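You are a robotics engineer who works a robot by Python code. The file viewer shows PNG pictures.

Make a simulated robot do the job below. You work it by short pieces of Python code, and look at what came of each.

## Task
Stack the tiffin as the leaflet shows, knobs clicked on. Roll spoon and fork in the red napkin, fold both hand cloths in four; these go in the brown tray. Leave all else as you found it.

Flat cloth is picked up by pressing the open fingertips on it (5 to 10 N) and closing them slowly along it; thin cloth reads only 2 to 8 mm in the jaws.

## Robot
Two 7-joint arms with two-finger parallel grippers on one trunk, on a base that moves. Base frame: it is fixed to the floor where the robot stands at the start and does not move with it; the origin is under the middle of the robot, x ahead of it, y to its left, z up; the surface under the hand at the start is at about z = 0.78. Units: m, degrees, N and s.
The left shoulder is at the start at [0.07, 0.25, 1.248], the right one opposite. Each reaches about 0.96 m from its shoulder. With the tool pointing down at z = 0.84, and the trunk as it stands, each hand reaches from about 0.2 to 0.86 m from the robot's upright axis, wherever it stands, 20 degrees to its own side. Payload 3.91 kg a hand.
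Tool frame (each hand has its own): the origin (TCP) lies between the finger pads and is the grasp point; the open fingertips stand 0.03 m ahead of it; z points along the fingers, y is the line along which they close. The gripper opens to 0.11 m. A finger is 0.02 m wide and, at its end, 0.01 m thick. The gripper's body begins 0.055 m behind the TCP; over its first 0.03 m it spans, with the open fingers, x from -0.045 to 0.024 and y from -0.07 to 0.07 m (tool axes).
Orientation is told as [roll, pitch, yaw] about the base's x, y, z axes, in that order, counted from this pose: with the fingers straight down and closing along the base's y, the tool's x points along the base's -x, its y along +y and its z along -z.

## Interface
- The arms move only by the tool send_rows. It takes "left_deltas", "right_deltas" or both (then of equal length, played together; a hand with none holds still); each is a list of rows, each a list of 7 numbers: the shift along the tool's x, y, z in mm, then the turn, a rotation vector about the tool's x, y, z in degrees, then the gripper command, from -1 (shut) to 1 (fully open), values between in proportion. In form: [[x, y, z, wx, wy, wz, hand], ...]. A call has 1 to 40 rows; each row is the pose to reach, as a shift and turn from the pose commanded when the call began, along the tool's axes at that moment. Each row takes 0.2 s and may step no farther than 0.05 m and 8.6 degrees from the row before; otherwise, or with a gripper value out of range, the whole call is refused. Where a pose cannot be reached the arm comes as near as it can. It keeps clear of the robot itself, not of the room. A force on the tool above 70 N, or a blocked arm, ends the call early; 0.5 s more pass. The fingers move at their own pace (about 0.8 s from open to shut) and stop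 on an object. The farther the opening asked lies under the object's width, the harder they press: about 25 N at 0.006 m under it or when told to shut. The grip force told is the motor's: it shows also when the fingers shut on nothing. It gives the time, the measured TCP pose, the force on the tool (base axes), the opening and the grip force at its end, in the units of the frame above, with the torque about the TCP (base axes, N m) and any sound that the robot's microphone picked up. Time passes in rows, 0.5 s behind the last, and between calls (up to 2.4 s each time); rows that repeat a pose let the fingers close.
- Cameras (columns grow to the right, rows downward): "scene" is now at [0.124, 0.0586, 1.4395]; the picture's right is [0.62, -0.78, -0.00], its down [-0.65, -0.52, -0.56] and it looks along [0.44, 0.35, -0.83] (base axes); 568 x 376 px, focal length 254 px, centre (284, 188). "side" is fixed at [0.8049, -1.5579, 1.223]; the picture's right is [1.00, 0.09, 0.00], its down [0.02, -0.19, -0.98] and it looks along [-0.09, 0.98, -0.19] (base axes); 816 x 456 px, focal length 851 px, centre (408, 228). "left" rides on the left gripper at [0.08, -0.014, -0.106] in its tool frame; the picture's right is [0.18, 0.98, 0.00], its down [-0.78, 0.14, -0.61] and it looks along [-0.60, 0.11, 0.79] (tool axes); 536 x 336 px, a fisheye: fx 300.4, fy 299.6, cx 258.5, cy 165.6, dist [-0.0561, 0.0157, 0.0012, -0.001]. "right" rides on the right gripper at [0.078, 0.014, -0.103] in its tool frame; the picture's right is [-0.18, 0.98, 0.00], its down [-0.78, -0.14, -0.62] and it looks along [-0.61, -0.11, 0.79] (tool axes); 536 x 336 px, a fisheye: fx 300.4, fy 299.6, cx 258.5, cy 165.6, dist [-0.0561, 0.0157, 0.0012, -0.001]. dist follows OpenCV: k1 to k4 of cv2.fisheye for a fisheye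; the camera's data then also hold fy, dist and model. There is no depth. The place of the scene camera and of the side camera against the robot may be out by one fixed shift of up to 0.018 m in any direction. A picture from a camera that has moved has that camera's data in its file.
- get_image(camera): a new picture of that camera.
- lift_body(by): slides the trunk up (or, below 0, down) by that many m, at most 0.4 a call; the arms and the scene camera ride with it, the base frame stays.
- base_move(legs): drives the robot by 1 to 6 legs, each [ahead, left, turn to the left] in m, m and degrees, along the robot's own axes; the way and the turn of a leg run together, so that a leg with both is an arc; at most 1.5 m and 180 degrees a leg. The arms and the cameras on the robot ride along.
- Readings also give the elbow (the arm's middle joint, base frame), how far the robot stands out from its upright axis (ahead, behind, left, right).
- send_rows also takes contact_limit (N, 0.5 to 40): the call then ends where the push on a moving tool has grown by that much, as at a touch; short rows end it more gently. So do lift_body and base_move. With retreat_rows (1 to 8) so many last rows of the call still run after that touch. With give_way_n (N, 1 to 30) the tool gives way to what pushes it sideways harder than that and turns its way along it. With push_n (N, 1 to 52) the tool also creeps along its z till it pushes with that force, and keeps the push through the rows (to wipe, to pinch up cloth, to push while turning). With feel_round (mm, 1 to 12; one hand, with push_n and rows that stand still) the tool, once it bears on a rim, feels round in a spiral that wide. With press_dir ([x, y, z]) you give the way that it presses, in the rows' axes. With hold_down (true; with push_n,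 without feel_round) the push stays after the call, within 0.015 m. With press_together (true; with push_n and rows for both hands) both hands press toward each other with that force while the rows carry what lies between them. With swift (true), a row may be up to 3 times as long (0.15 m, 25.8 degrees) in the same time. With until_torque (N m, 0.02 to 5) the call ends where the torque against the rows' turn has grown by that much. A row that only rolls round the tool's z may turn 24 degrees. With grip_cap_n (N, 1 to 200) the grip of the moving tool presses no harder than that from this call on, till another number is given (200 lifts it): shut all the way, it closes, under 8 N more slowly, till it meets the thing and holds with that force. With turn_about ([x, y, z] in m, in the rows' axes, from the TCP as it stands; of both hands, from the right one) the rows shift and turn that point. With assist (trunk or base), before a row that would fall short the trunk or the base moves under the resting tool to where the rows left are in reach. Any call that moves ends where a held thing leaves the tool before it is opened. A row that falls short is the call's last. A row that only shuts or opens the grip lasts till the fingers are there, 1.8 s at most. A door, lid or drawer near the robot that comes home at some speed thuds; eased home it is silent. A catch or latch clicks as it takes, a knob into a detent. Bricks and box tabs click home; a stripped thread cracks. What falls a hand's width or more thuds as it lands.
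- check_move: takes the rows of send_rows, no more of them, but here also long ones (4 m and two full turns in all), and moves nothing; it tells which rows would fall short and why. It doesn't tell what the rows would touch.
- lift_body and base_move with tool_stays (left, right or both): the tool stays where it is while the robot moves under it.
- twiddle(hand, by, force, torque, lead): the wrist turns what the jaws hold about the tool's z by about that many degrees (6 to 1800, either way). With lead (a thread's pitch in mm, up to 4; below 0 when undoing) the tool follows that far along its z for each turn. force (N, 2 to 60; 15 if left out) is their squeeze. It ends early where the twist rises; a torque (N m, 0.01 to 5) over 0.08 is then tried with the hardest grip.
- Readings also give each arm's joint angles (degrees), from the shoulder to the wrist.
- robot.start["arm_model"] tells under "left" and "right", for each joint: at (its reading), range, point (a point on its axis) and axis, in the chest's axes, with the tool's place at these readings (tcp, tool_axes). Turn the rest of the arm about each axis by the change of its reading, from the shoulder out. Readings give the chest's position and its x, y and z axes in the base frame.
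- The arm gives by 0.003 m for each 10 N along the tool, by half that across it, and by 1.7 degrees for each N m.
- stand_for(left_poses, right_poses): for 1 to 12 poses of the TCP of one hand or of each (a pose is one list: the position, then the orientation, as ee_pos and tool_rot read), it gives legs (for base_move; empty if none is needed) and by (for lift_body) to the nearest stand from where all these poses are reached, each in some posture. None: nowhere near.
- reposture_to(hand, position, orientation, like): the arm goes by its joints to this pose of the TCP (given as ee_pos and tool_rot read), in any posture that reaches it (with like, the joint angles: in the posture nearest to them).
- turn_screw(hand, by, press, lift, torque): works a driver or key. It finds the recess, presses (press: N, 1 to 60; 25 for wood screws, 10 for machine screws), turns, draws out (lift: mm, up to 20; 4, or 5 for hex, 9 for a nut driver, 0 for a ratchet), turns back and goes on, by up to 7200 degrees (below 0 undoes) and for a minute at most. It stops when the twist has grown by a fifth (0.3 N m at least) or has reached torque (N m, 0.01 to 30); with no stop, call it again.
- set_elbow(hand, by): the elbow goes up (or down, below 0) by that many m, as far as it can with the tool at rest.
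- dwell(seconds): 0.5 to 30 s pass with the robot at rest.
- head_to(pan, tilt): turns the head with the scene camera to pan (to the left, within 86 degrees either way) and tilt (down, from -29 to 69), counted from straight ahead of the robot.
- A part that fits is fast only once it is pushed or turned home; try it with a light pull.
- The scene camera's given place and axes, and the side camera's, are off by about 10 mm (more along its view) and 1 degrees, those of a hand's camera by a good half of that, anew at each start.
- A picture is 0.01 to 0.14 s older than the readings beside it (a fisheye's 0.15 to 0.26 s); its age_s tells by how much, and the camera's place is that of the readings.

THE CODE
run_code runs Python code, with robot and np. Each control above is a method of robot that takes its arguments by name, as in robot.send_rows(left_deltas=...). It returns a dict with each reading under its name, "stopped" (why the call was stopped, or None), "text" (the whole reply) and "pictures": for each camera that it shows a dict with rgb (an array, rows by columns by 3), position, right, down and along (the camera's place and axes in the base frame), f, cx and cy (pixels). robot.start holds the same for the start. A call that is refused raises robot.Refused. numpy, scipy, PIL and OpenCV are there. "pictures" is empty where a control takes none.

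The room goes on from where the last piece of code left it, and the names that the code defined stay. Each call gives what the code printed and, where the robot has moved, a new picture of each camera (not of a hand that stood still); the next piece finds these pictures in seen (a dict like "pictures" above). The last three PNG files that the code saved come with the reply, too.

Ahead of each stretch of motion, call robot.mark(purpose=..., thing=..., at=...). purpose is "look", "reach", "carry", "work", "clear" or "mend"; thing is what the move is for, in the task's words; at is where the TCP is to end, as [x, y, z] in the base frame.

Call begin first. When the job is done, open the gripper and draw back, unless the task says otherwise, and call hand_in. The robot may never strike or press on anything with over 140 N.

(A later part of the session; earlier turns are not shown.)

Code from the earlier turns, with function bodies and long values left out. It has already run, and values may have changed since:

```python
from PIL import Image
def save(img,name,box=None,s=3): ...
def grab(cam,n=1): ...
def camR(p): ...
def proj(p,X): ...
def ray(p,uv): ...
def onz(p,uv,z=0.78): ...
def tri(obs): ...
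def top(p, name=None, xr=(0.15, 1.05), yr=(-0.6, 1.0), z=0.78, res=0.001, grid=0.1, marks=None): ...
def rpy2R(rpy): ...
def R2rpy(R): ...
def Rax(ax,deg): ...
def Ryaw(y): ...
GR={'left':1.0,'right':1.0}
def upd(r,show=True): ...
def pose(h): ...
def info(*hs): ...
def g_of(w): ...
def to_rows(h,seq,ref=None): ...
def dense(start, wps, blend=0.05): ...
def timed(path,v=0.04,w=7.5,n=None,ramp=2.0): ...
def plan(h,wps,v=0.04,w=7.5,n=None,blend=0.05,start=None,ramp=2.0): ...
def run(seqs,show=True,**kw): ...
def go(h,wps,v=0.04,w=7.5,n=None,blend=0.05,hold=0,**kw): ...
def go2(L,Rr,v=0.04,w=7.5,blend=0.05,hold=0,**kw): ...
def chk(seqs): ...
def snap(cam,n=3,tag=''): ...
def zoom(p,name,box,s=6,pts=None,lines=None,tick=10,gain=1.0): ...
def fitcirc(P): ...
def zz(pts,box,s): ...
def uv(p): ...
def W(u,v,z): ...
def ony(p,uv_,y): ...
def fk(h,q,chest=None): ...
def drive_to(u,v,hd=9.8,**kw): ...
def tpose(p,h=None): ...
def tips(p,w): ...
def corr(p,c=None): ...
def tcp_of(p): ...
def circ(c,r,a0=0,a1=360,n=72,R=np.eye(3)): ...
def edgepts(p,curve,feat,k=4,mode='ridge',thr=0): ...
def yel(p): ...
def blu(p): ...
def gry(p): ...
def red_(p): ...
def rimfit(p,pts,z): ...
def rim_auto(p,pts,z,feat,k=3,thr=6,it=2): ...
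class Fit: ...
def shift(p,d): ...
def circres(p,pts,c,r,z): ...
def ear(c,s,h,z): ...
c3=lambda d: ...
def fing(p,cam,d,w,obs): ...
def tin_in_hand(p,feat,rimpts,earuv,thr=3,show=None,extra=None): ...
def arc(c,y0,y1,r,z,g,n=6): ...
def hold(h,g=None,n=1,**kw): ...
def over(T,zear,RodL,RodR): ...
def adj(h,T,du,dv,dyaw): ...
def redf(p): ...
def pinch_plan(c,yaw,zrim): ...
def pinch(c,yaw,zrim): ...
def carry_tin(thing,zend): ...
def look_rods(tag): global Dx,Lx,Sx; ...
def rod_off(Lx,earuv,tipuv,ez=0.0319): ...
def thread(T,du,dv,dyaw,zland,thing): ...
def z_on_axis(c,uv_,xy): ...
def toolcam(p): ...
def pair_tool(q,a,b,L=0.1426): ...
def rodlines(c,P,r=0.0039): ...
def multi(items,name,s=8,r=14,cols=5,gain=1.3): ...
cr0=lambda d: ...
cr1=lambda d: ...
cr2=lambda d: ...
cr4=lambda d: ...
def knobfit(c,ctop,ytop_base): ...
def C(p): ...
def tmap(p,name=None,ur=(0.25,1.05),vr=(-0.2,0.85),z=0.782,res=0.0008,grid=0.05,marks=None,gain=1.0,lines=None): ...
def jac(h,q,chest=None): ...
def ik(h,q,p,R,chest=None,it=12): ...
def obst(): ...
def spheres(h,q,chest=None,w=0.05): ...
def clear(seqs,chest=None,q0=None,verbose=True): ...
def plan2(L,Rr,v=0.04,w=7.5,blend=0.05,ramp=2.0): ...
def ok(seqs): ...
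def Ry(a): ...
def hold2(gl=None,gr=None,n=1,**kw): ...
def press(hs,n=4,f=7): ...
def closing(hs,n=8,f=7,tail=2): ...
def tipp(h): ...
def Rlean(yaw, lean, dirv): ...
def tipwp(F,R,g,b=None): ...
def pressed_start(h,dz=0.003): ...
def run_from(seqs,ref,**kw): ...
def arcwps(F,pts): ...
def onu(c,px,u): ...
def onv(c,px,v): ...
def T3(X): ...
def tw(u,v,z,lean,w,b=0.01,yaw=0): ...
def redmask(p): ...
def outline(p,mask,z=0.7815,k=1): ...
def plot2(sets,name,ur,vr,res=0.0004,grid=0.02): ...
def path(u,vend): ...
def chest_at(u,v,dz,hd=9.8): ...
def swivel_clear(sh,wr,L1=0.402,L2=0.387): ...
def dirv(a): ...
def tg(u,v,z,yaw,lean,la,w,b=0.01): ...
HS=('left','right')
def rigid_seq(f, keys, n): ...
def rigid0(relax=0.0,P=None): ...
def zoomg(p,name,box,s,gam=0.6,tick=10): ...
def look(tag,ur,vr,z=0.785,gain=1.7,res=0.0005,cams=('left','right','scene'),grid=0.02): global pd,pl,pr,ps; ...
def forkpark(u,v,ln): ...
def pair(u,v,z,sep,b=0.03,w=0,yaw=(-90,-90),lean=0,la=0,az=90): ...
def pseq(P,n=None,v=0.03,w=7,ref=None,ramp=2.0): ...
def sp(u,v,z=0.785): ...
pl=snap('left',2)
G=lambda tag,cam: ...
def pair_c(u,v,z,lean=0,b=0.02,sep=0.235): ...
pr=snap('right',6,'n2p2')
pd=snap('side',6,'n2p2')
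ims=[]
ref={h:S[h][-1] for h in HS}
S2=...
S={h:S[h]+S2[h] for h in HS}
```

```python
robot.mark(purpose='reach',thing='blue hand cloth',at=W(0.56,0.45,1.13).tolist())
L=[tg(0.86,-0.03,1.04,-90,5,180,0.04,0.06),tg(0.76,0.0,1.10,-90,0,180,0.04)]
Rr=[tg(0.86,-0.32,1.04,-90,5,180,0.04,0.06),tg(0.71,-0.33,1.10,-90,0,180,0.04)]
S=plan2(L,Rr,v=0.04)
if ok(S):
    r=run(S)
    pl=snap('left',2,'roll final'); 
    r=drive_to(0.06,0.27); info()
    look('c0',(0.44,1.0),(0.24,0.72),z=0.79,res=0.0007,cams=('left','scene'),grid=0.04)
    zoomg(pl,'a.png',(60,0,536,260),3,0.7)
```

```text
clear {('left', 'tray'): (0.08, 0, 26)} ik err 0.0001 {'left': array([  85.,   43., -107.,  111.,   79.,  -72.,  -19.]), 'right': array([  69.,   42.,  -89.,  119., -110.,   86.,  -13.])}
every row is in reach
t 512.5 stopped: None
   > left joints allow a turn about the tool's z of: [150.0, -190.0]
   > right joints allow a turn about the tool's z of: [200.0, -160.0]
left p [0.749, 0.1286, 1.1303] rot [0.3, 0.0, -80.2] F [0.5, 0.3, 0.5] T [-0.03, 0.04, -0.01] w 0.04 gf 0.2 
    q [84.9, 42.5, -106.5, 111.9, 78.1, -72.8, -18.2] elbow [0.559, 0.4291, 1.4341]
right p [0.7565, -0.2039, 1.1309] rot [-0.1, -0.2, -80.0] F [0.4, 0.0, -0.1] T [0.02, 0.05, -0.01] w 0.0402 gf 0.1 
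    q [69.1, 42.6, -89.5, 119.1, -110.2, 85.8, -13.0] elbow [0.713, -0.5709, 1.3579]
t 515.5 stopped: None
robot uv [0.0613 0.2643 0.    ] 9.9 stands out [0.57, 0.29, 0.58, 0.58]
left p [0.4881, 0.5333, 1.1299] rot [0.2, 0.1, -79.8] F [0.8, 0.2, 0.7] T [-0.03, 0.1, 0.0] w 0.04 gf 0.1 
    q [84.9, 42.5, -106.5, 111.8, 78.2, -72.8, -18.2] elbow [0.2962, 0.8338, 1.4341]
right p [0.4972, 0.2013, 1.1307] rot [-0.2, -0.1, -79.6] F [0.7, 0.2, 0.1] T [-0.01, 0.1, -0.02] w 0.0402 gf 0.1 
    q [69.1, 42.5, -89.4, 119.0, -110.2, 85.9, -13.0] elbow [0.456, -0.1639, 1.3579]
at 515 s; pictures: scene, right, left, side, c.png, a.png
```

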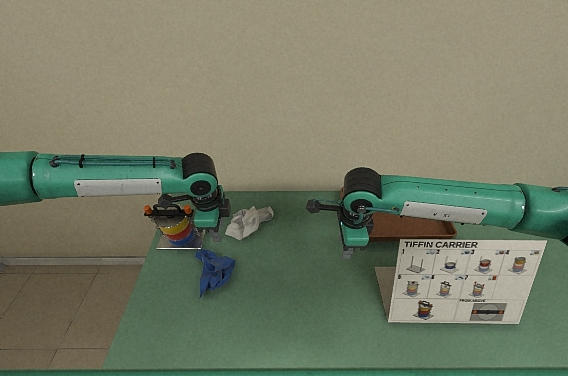

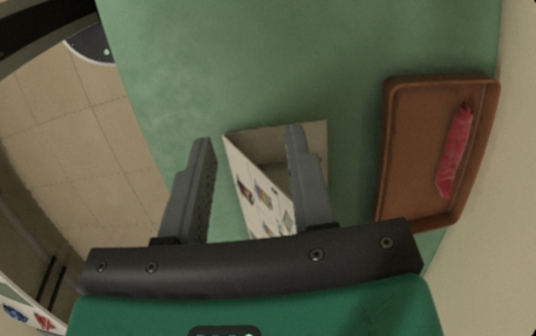

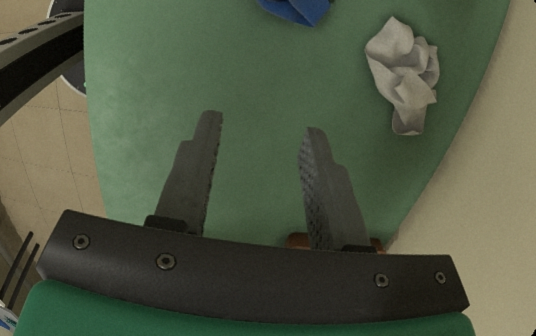

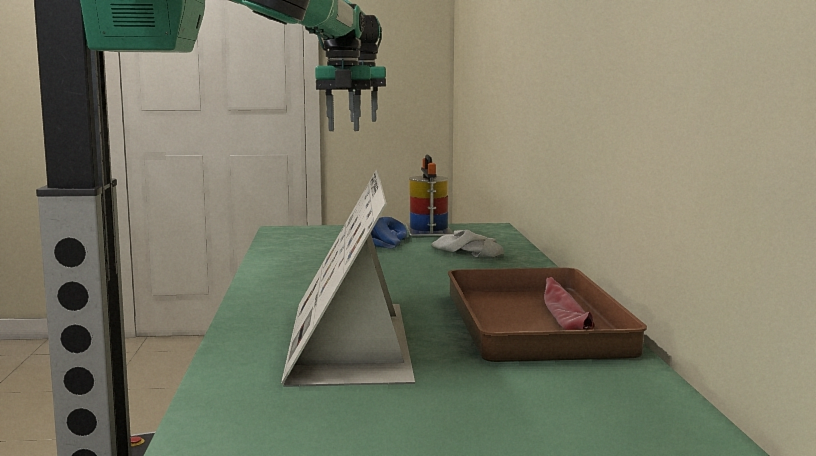

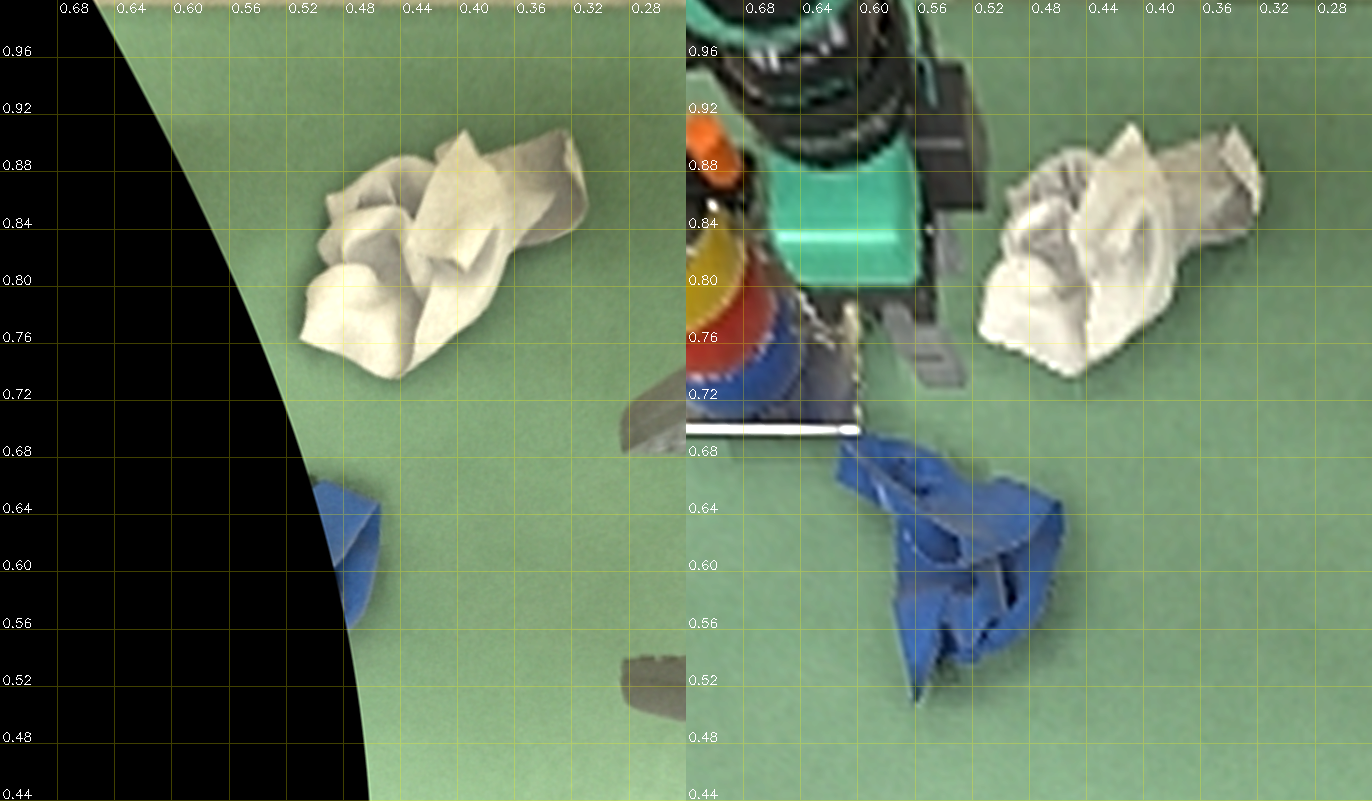

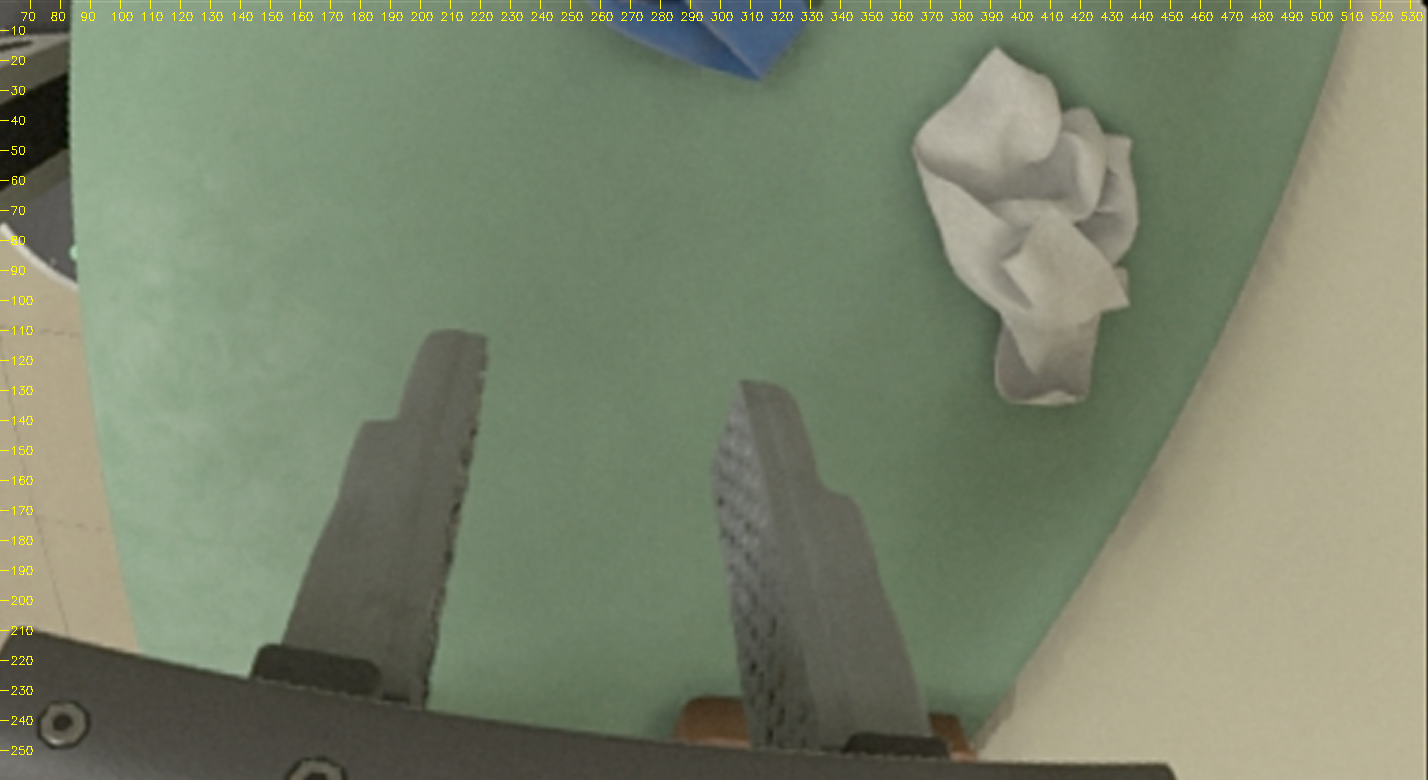

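```python
robot.mark(purpose='reach',thing='blue hand cloth',at=W(0.535,0.575,0.93).tolist())
upd(robot.lift_body(by=-0.10))
S={'left':plan('left',[tg(0.535,0.575,0.90,-90,0,0,0.06)],v=0.035)}
if ok(S):
    r=run(S)
    look('c1',(0.46,0.74),(0.40,0.66),z=0.80,res=0.0004,cams=('left','scene'),grid=0.02)
    zoomg(pl,'a.png',(170,0,470,220),5,0.6)
```

```text
t 517.2 stopped: None
clear {} ik err 0.0002 {'left': array([  77.,   57., -113.,  109.,   70.,  -61.,  -31.])}
every row is in reach
t 519.1 stopped: None
   > left joints allow a turn about the tool's z of: [140.0, -210.0]
left p [0.4295, 0.6583, 0.9285] rot [-0.2, -0.2, -80.2] F [0.3, 0.1, 0.5] T [-0.01, 0.03, 0.0] w 0.0592 gf 0.0 
    q [76.5, 57.1, -112.9, 109.6, 69.6, -60.9, -31.0] elbow [0.2029, 0.8889, 1.3058]
at 519 s; pictures: scene, right, left, side, c.png, a.png
```

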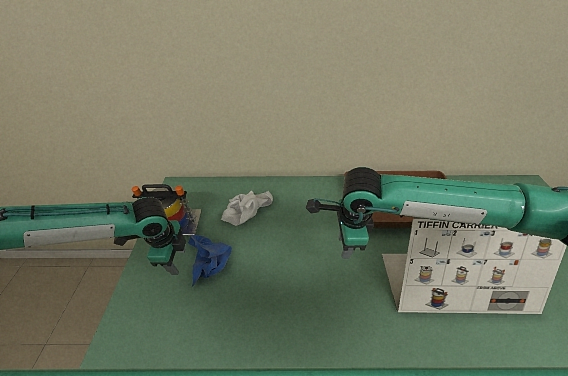

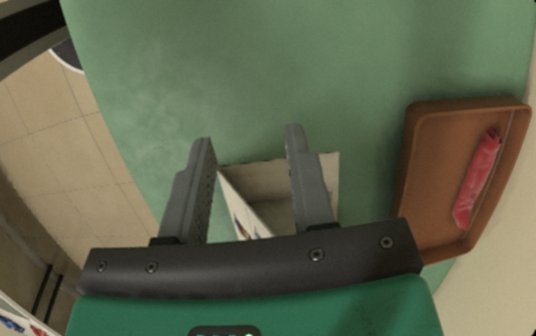

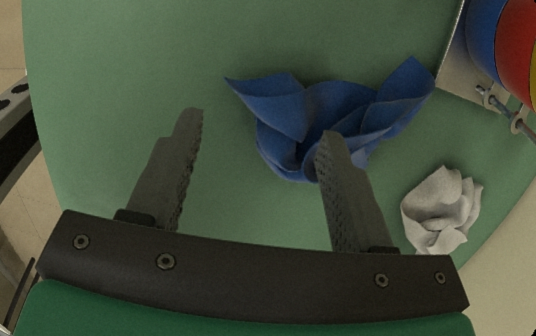

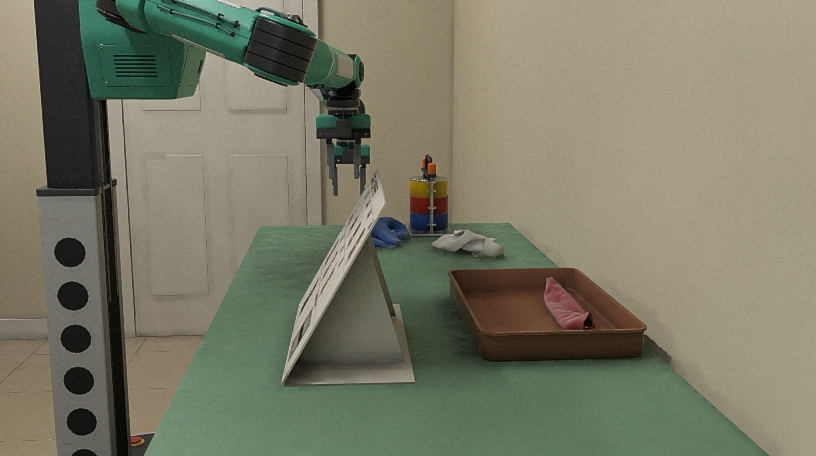

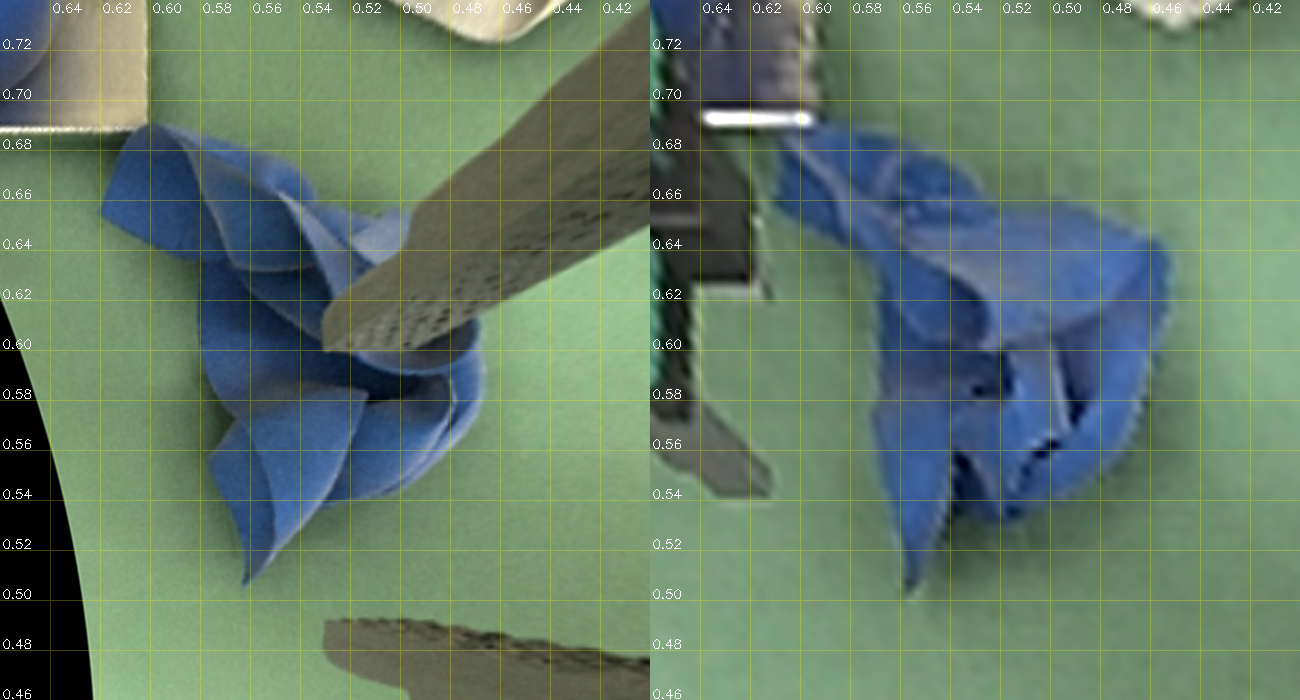

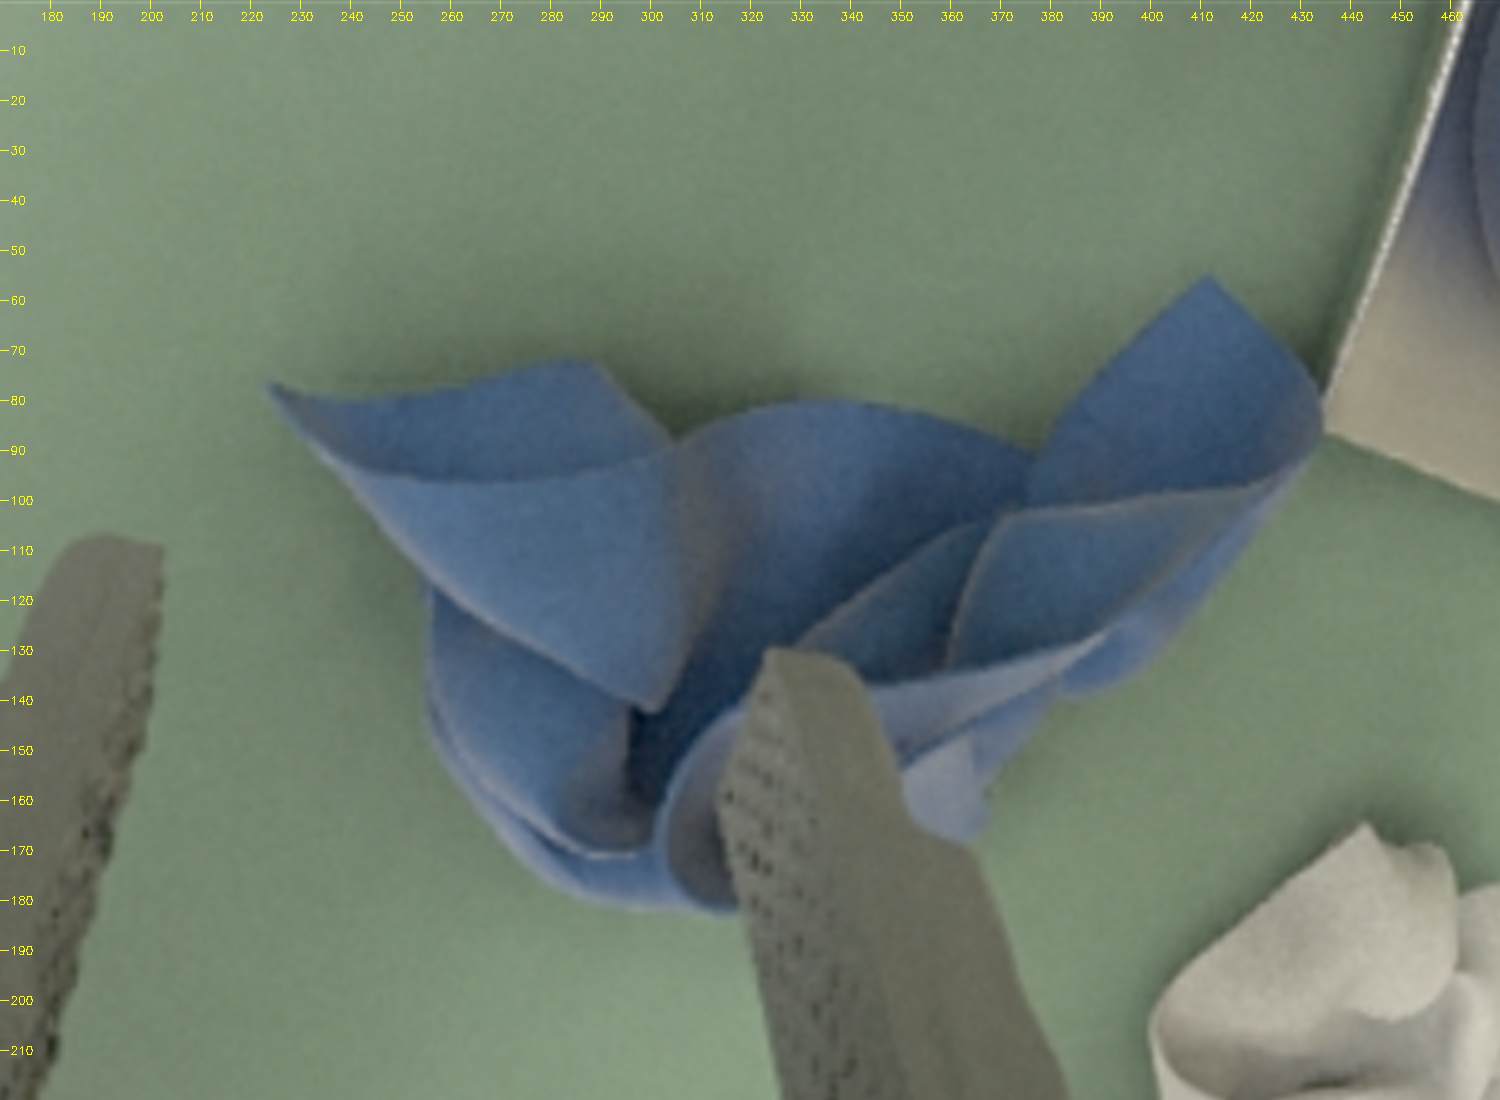

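```python
robot.mark(purpose='reach',thing='blue hand cloth',at=W(0.516,0.559,0.855).tolist())
S={'left':plan('left',[tg(0.512,0.559,0.875,-8,0,0,0.045,0.02),tg(0.512,0.559,0.825,0,0,0,0.045)],v=0.03,w=8)}
if ok(S):
    r=run(S)
    pl1=pl
    look('c2',(0.46,0.74),(0.44,0.68),z=0.79,res=0.0004,cams=('left','scene'),grid=0.02)
    zoomg(pl,'a.png',(130,20,400,240),5,0.6)
```

```text
clear {} ik err 0.0001 {'left': array([  61.,   54., -105.,  105.,   60.,  -59.,   61.])}
every row is in reach
t 522.3 stopped: None
   > left joints allow a turn about the tool's z of: [250.0, -120.0]
left p [0.409, 0.6377, 0.8556] rot [0.0, -0.1, 9.6] F [0.4, -0.2, 0.4] T [0.03, 0.05, 0.01] w 0.044 gf 0.1 
    q [61.8, 54.0, -105.6, 105.6, 59.6, -59.4, 62.1] elbow [0.1989, 0.8739, 1.2441]
at 522 s; pictures: scene, left, side, c.png, a.png
```

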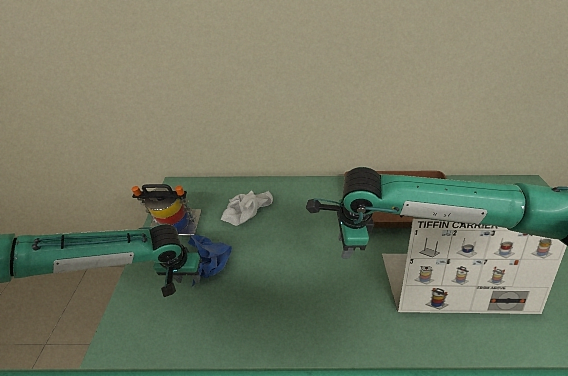

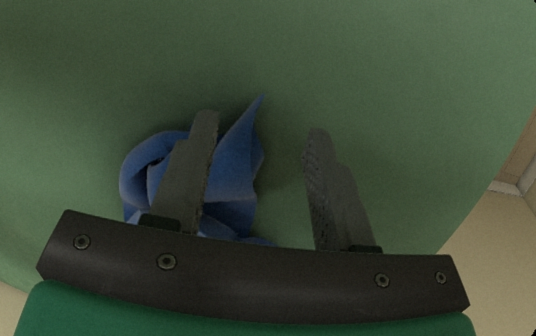

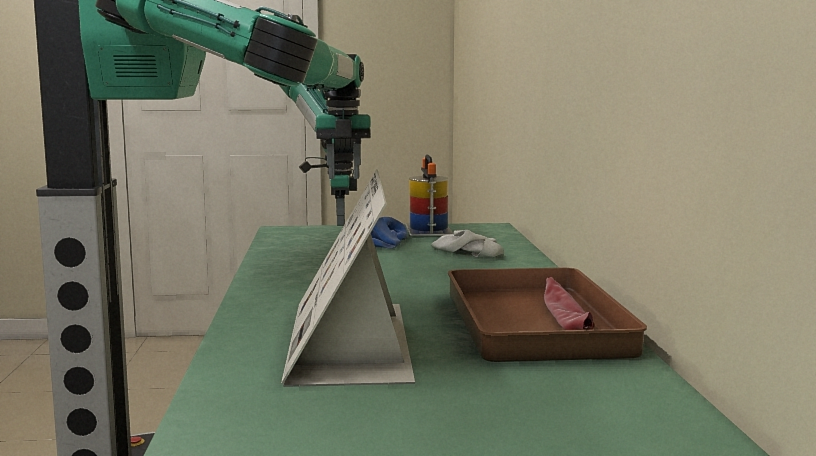

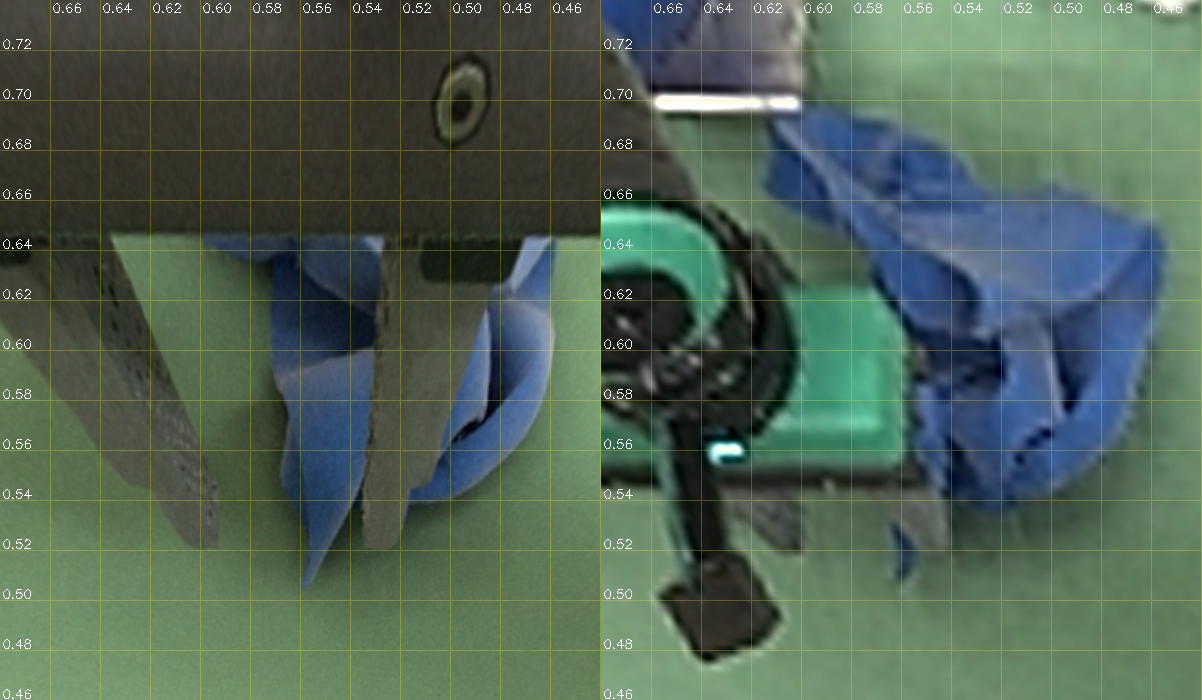

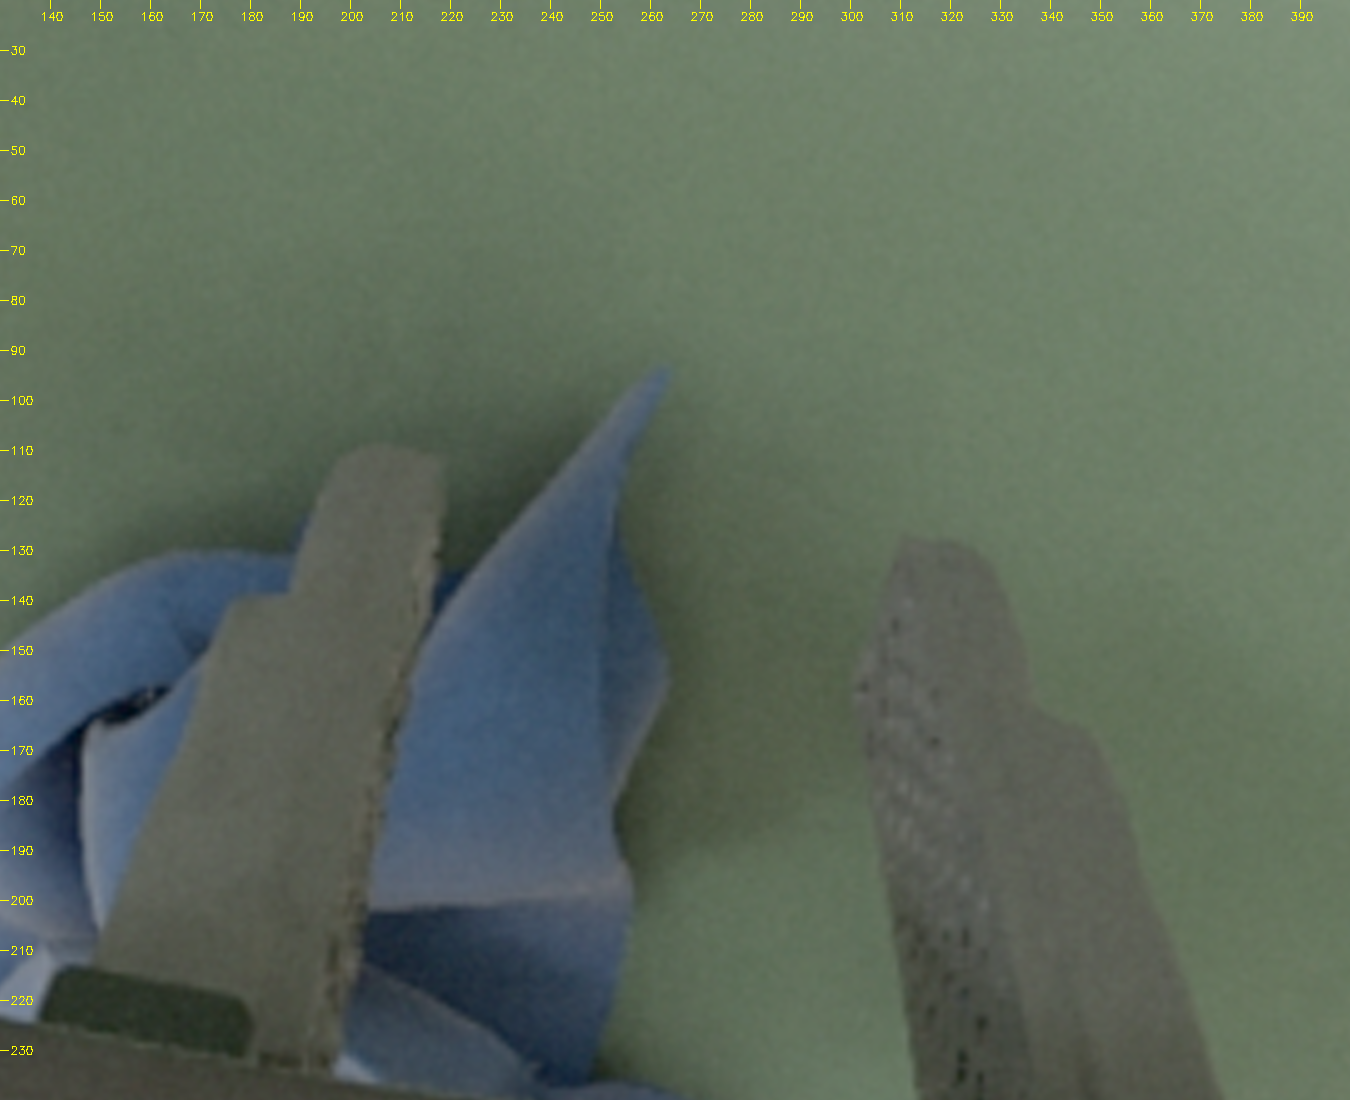

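```python
robot.mark(purpose='reach',thing='blue hand cloth',at=W(0.516,0.555,0.81).tolist())
S={'left':plan('left',[tg(0.516,0.555,0.783,0,0,0,0.04)],v=0.015)}
r=run(S)
n=6
a={'left_deltas':[[0,0,0,0,0,0,float(x)] for x in [GR['left']]*2+list(np.linspace(GR['left'],-1,n+1)[1:])+[-1]*2]}
r=upd(robot.send_rows(**a,push_n=5)); GR['left']=-1; info('left')
pl=snap('left',2,'c3'); zoomg(pl,'a.png',(130,20,400,240),4,0.6)
```

```text
t 523.6 stopped: None
   > left joints allow a turn about the tool's z of: [250.0, -120.0]
left p [0.4145, 0.6349, 0.8124] rot [-0.1, -0.1, 10.1] F [0.6, 0.2, 0.4] T [-0.02, 0.07, 0.0] w 0.0412 gf 0.1 
    q [57.9, 50.3, -105.4, 99.2, 58.2, -56.0, 61.7] elbow [0.2099, 0.8588, 1.219]
t 527.0 stopped: None
   > left joints allow a turn about the tool's z of: [250.0, -120.0]
left p [0.415, 0.6343, 0.8079] rot [0.1, 0.0, 10.1] F [0.3, -0.4, 6.1] T [-0.06, 0.12, -0.01] w 0.0018 gf 24.4 
    q [57.4, 49.9, -105.3, 98.4, 58.0, -55.8, 61.6] elbow [0.211, 0.8571, 1.2161]
at 527 s; pictures: scene, left, side, a.png
```

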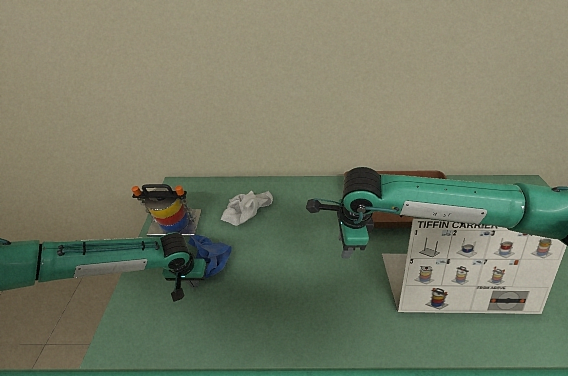

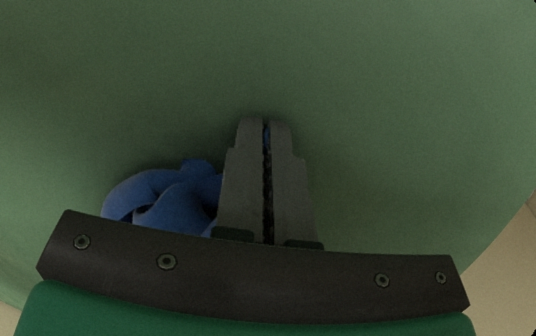

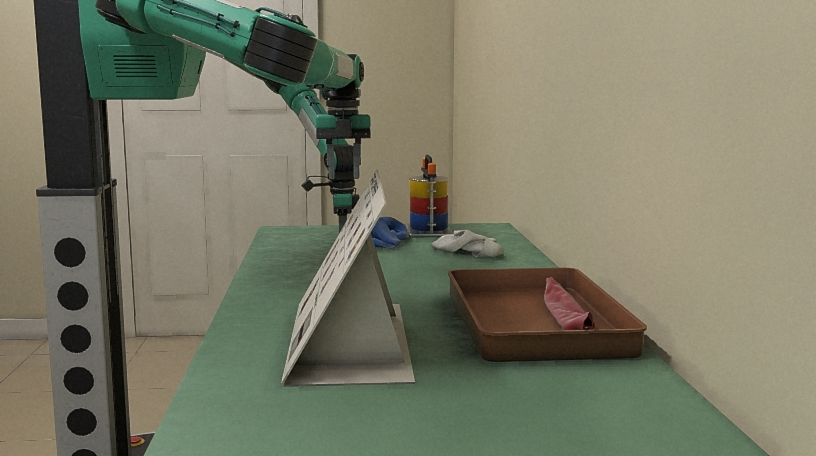

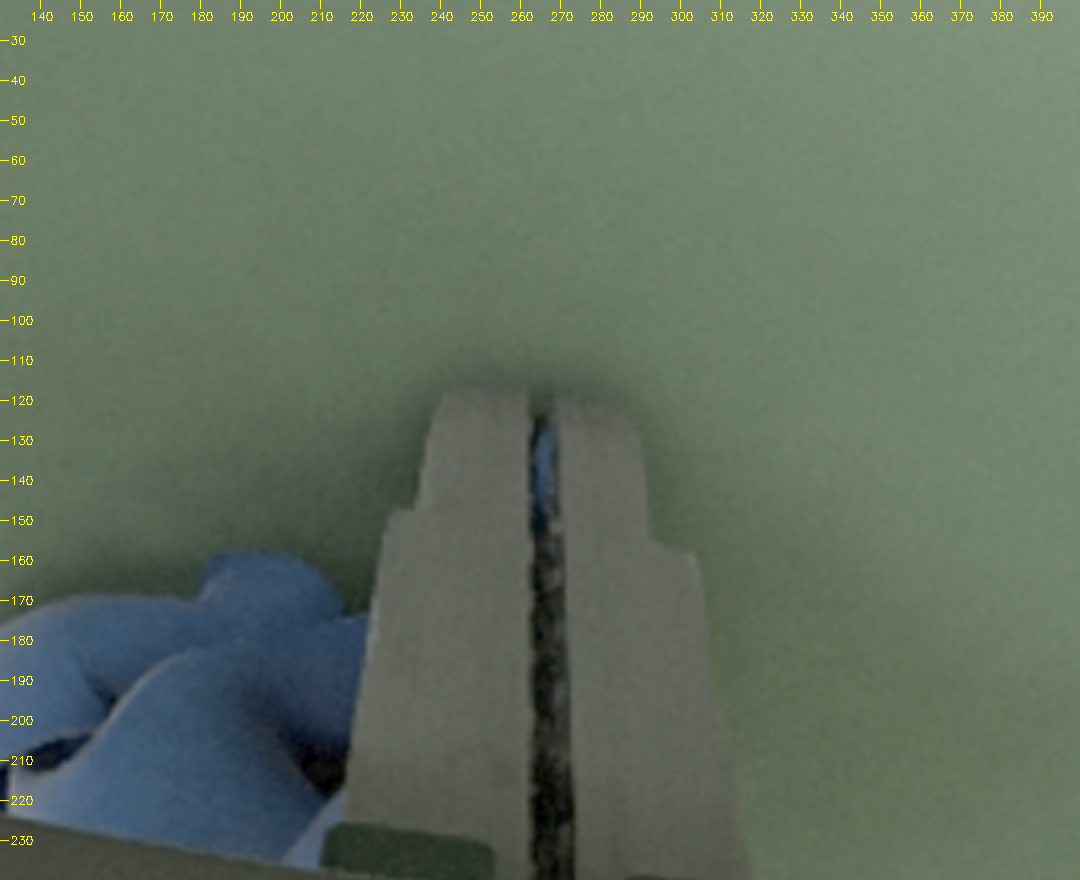

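```python
robot.mark(purpose='work',thing='blue hand cloth',at=W(0.47,0.42,1.27).tolist())
ref={'left':pressed_start('left',0.002)}
wp=[tg(0.505,0.54,0.88,0,0,90,0,0.05),tg(0.48,0.46,1.08,-30,12,90,0,0.08),tg(0.47,0.41,1.24,-60,25,90,0)]
S={'left':plan('left',wp,v=0.035,start=ref['left'])}
if ok(S):
    r=run_from(S,ref)
    r=upd(robot.dwell(seconds=0.8))
    ps=snap('scene',4,'c4'); pd=snap('side',4,'c4'); pl=snap('left',2,'c4')
    zoomg(ps,'a.png',(150,130,330,376),4,0.7); zoomg(pd,'b.png',(250,20,410,280),4,0.7)
```

```text
clear {('left', 'table'): (0.081, 0)} ik err 0.0001 {'left': array([ 93.,  60., -80., 133., 107., -74.,  13.])}
every row is in reach
t 530.5 stopped: None
   > left joints allow a turn about the tool's z of: [190.0, -160.0]
left p [0.39, 0.4967, 1.2675] rot [-12.8, -21.4, -48.1] F [0.5, 0.0, 0.1] T [0.03, 0.06, 0.0] w 0.0018 gf 24.2 
    q [93.0, 59.3, -79.2, 133.2, 106.8, -74.7, 13.8] elbow [0.1969, 0.8961, 1.382]
t 531.5 stopped: None
at 534 s; pictures: scene, left, side, a.png, b.png
```

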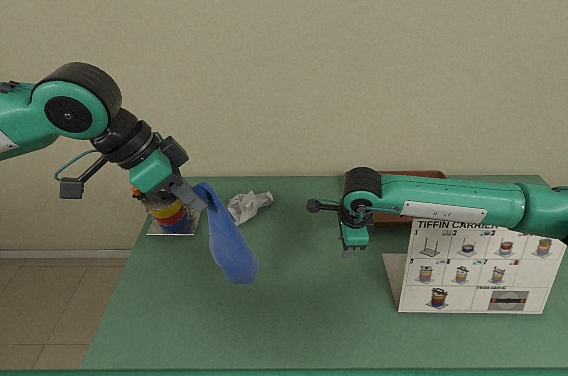

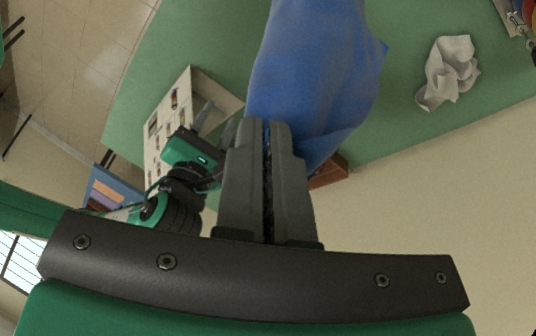

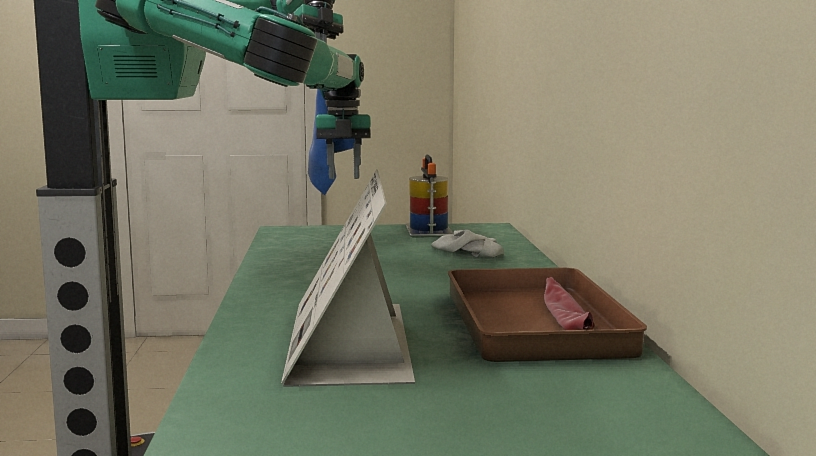

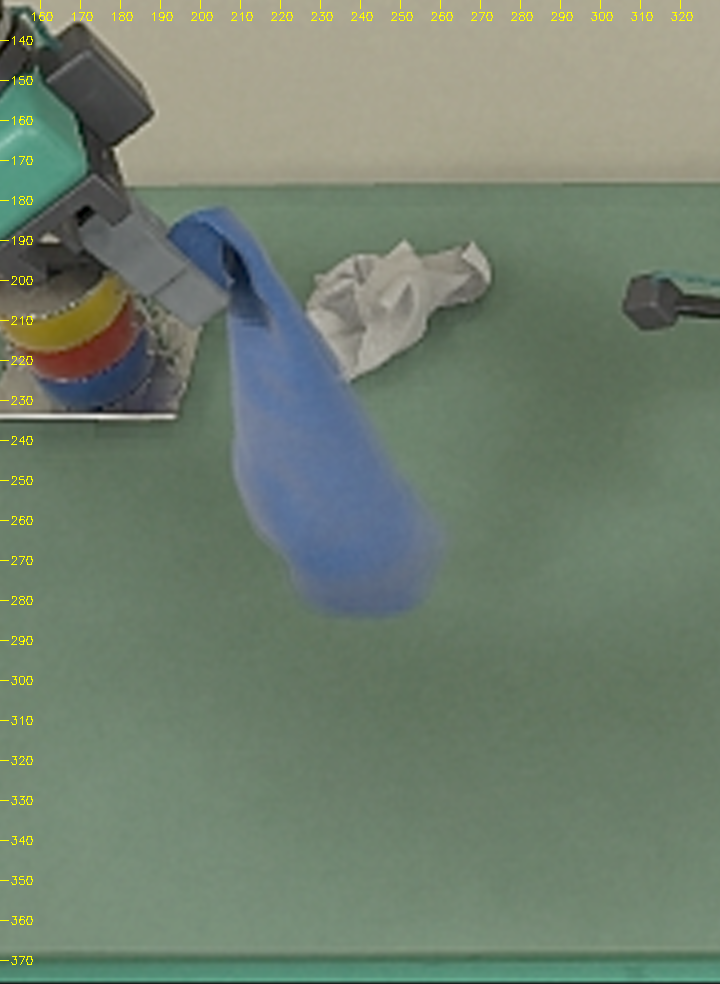

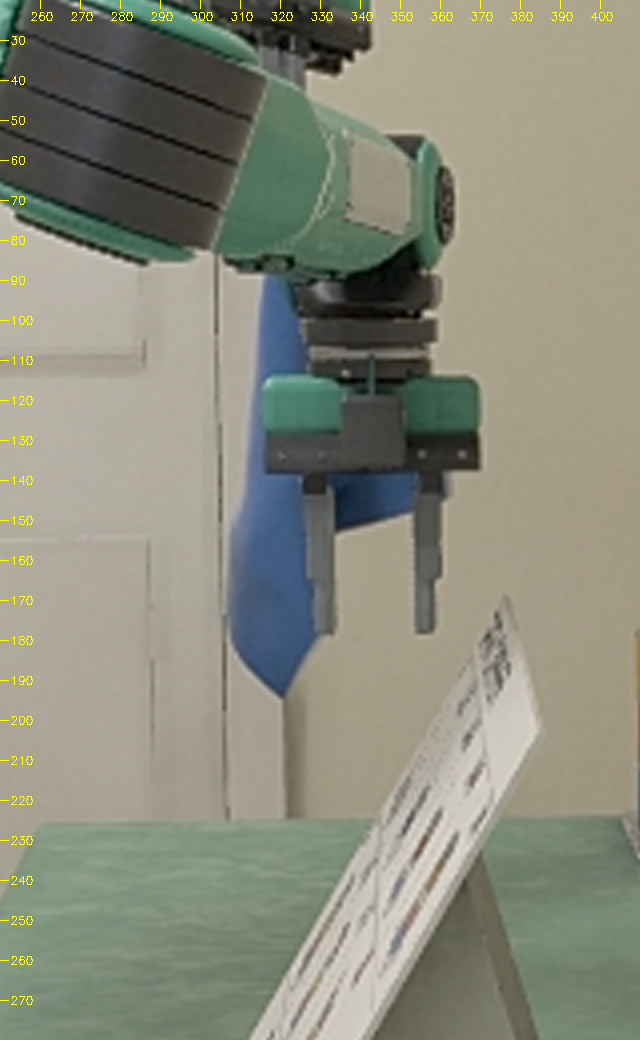

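```python
fr=[snap('scene',1,'c5') for i in range(6)]
Image.fromarray(np.hstack([p['rgb'][170:300,185:275] for p in fr]).astype(np.uint8)).resize((90*6*3,390),Image.BICUBIC).save('c.png')
pd=snap('side',1,'c5'); pl=snap('left',1,'c5'); ps=fr[-1]
zoomg(pl,'a.png',(220,0,420,200),5,0.7); zoomg(pd,'b.png',(290,80,390,210),7,0.7)
print(T3(onv(C(pd),(320,194),0.39)) if True else '')
```

```text
[0.4647 0.39   0.9318]
at 536 s; pictures: c.png, a.png, b.png
```

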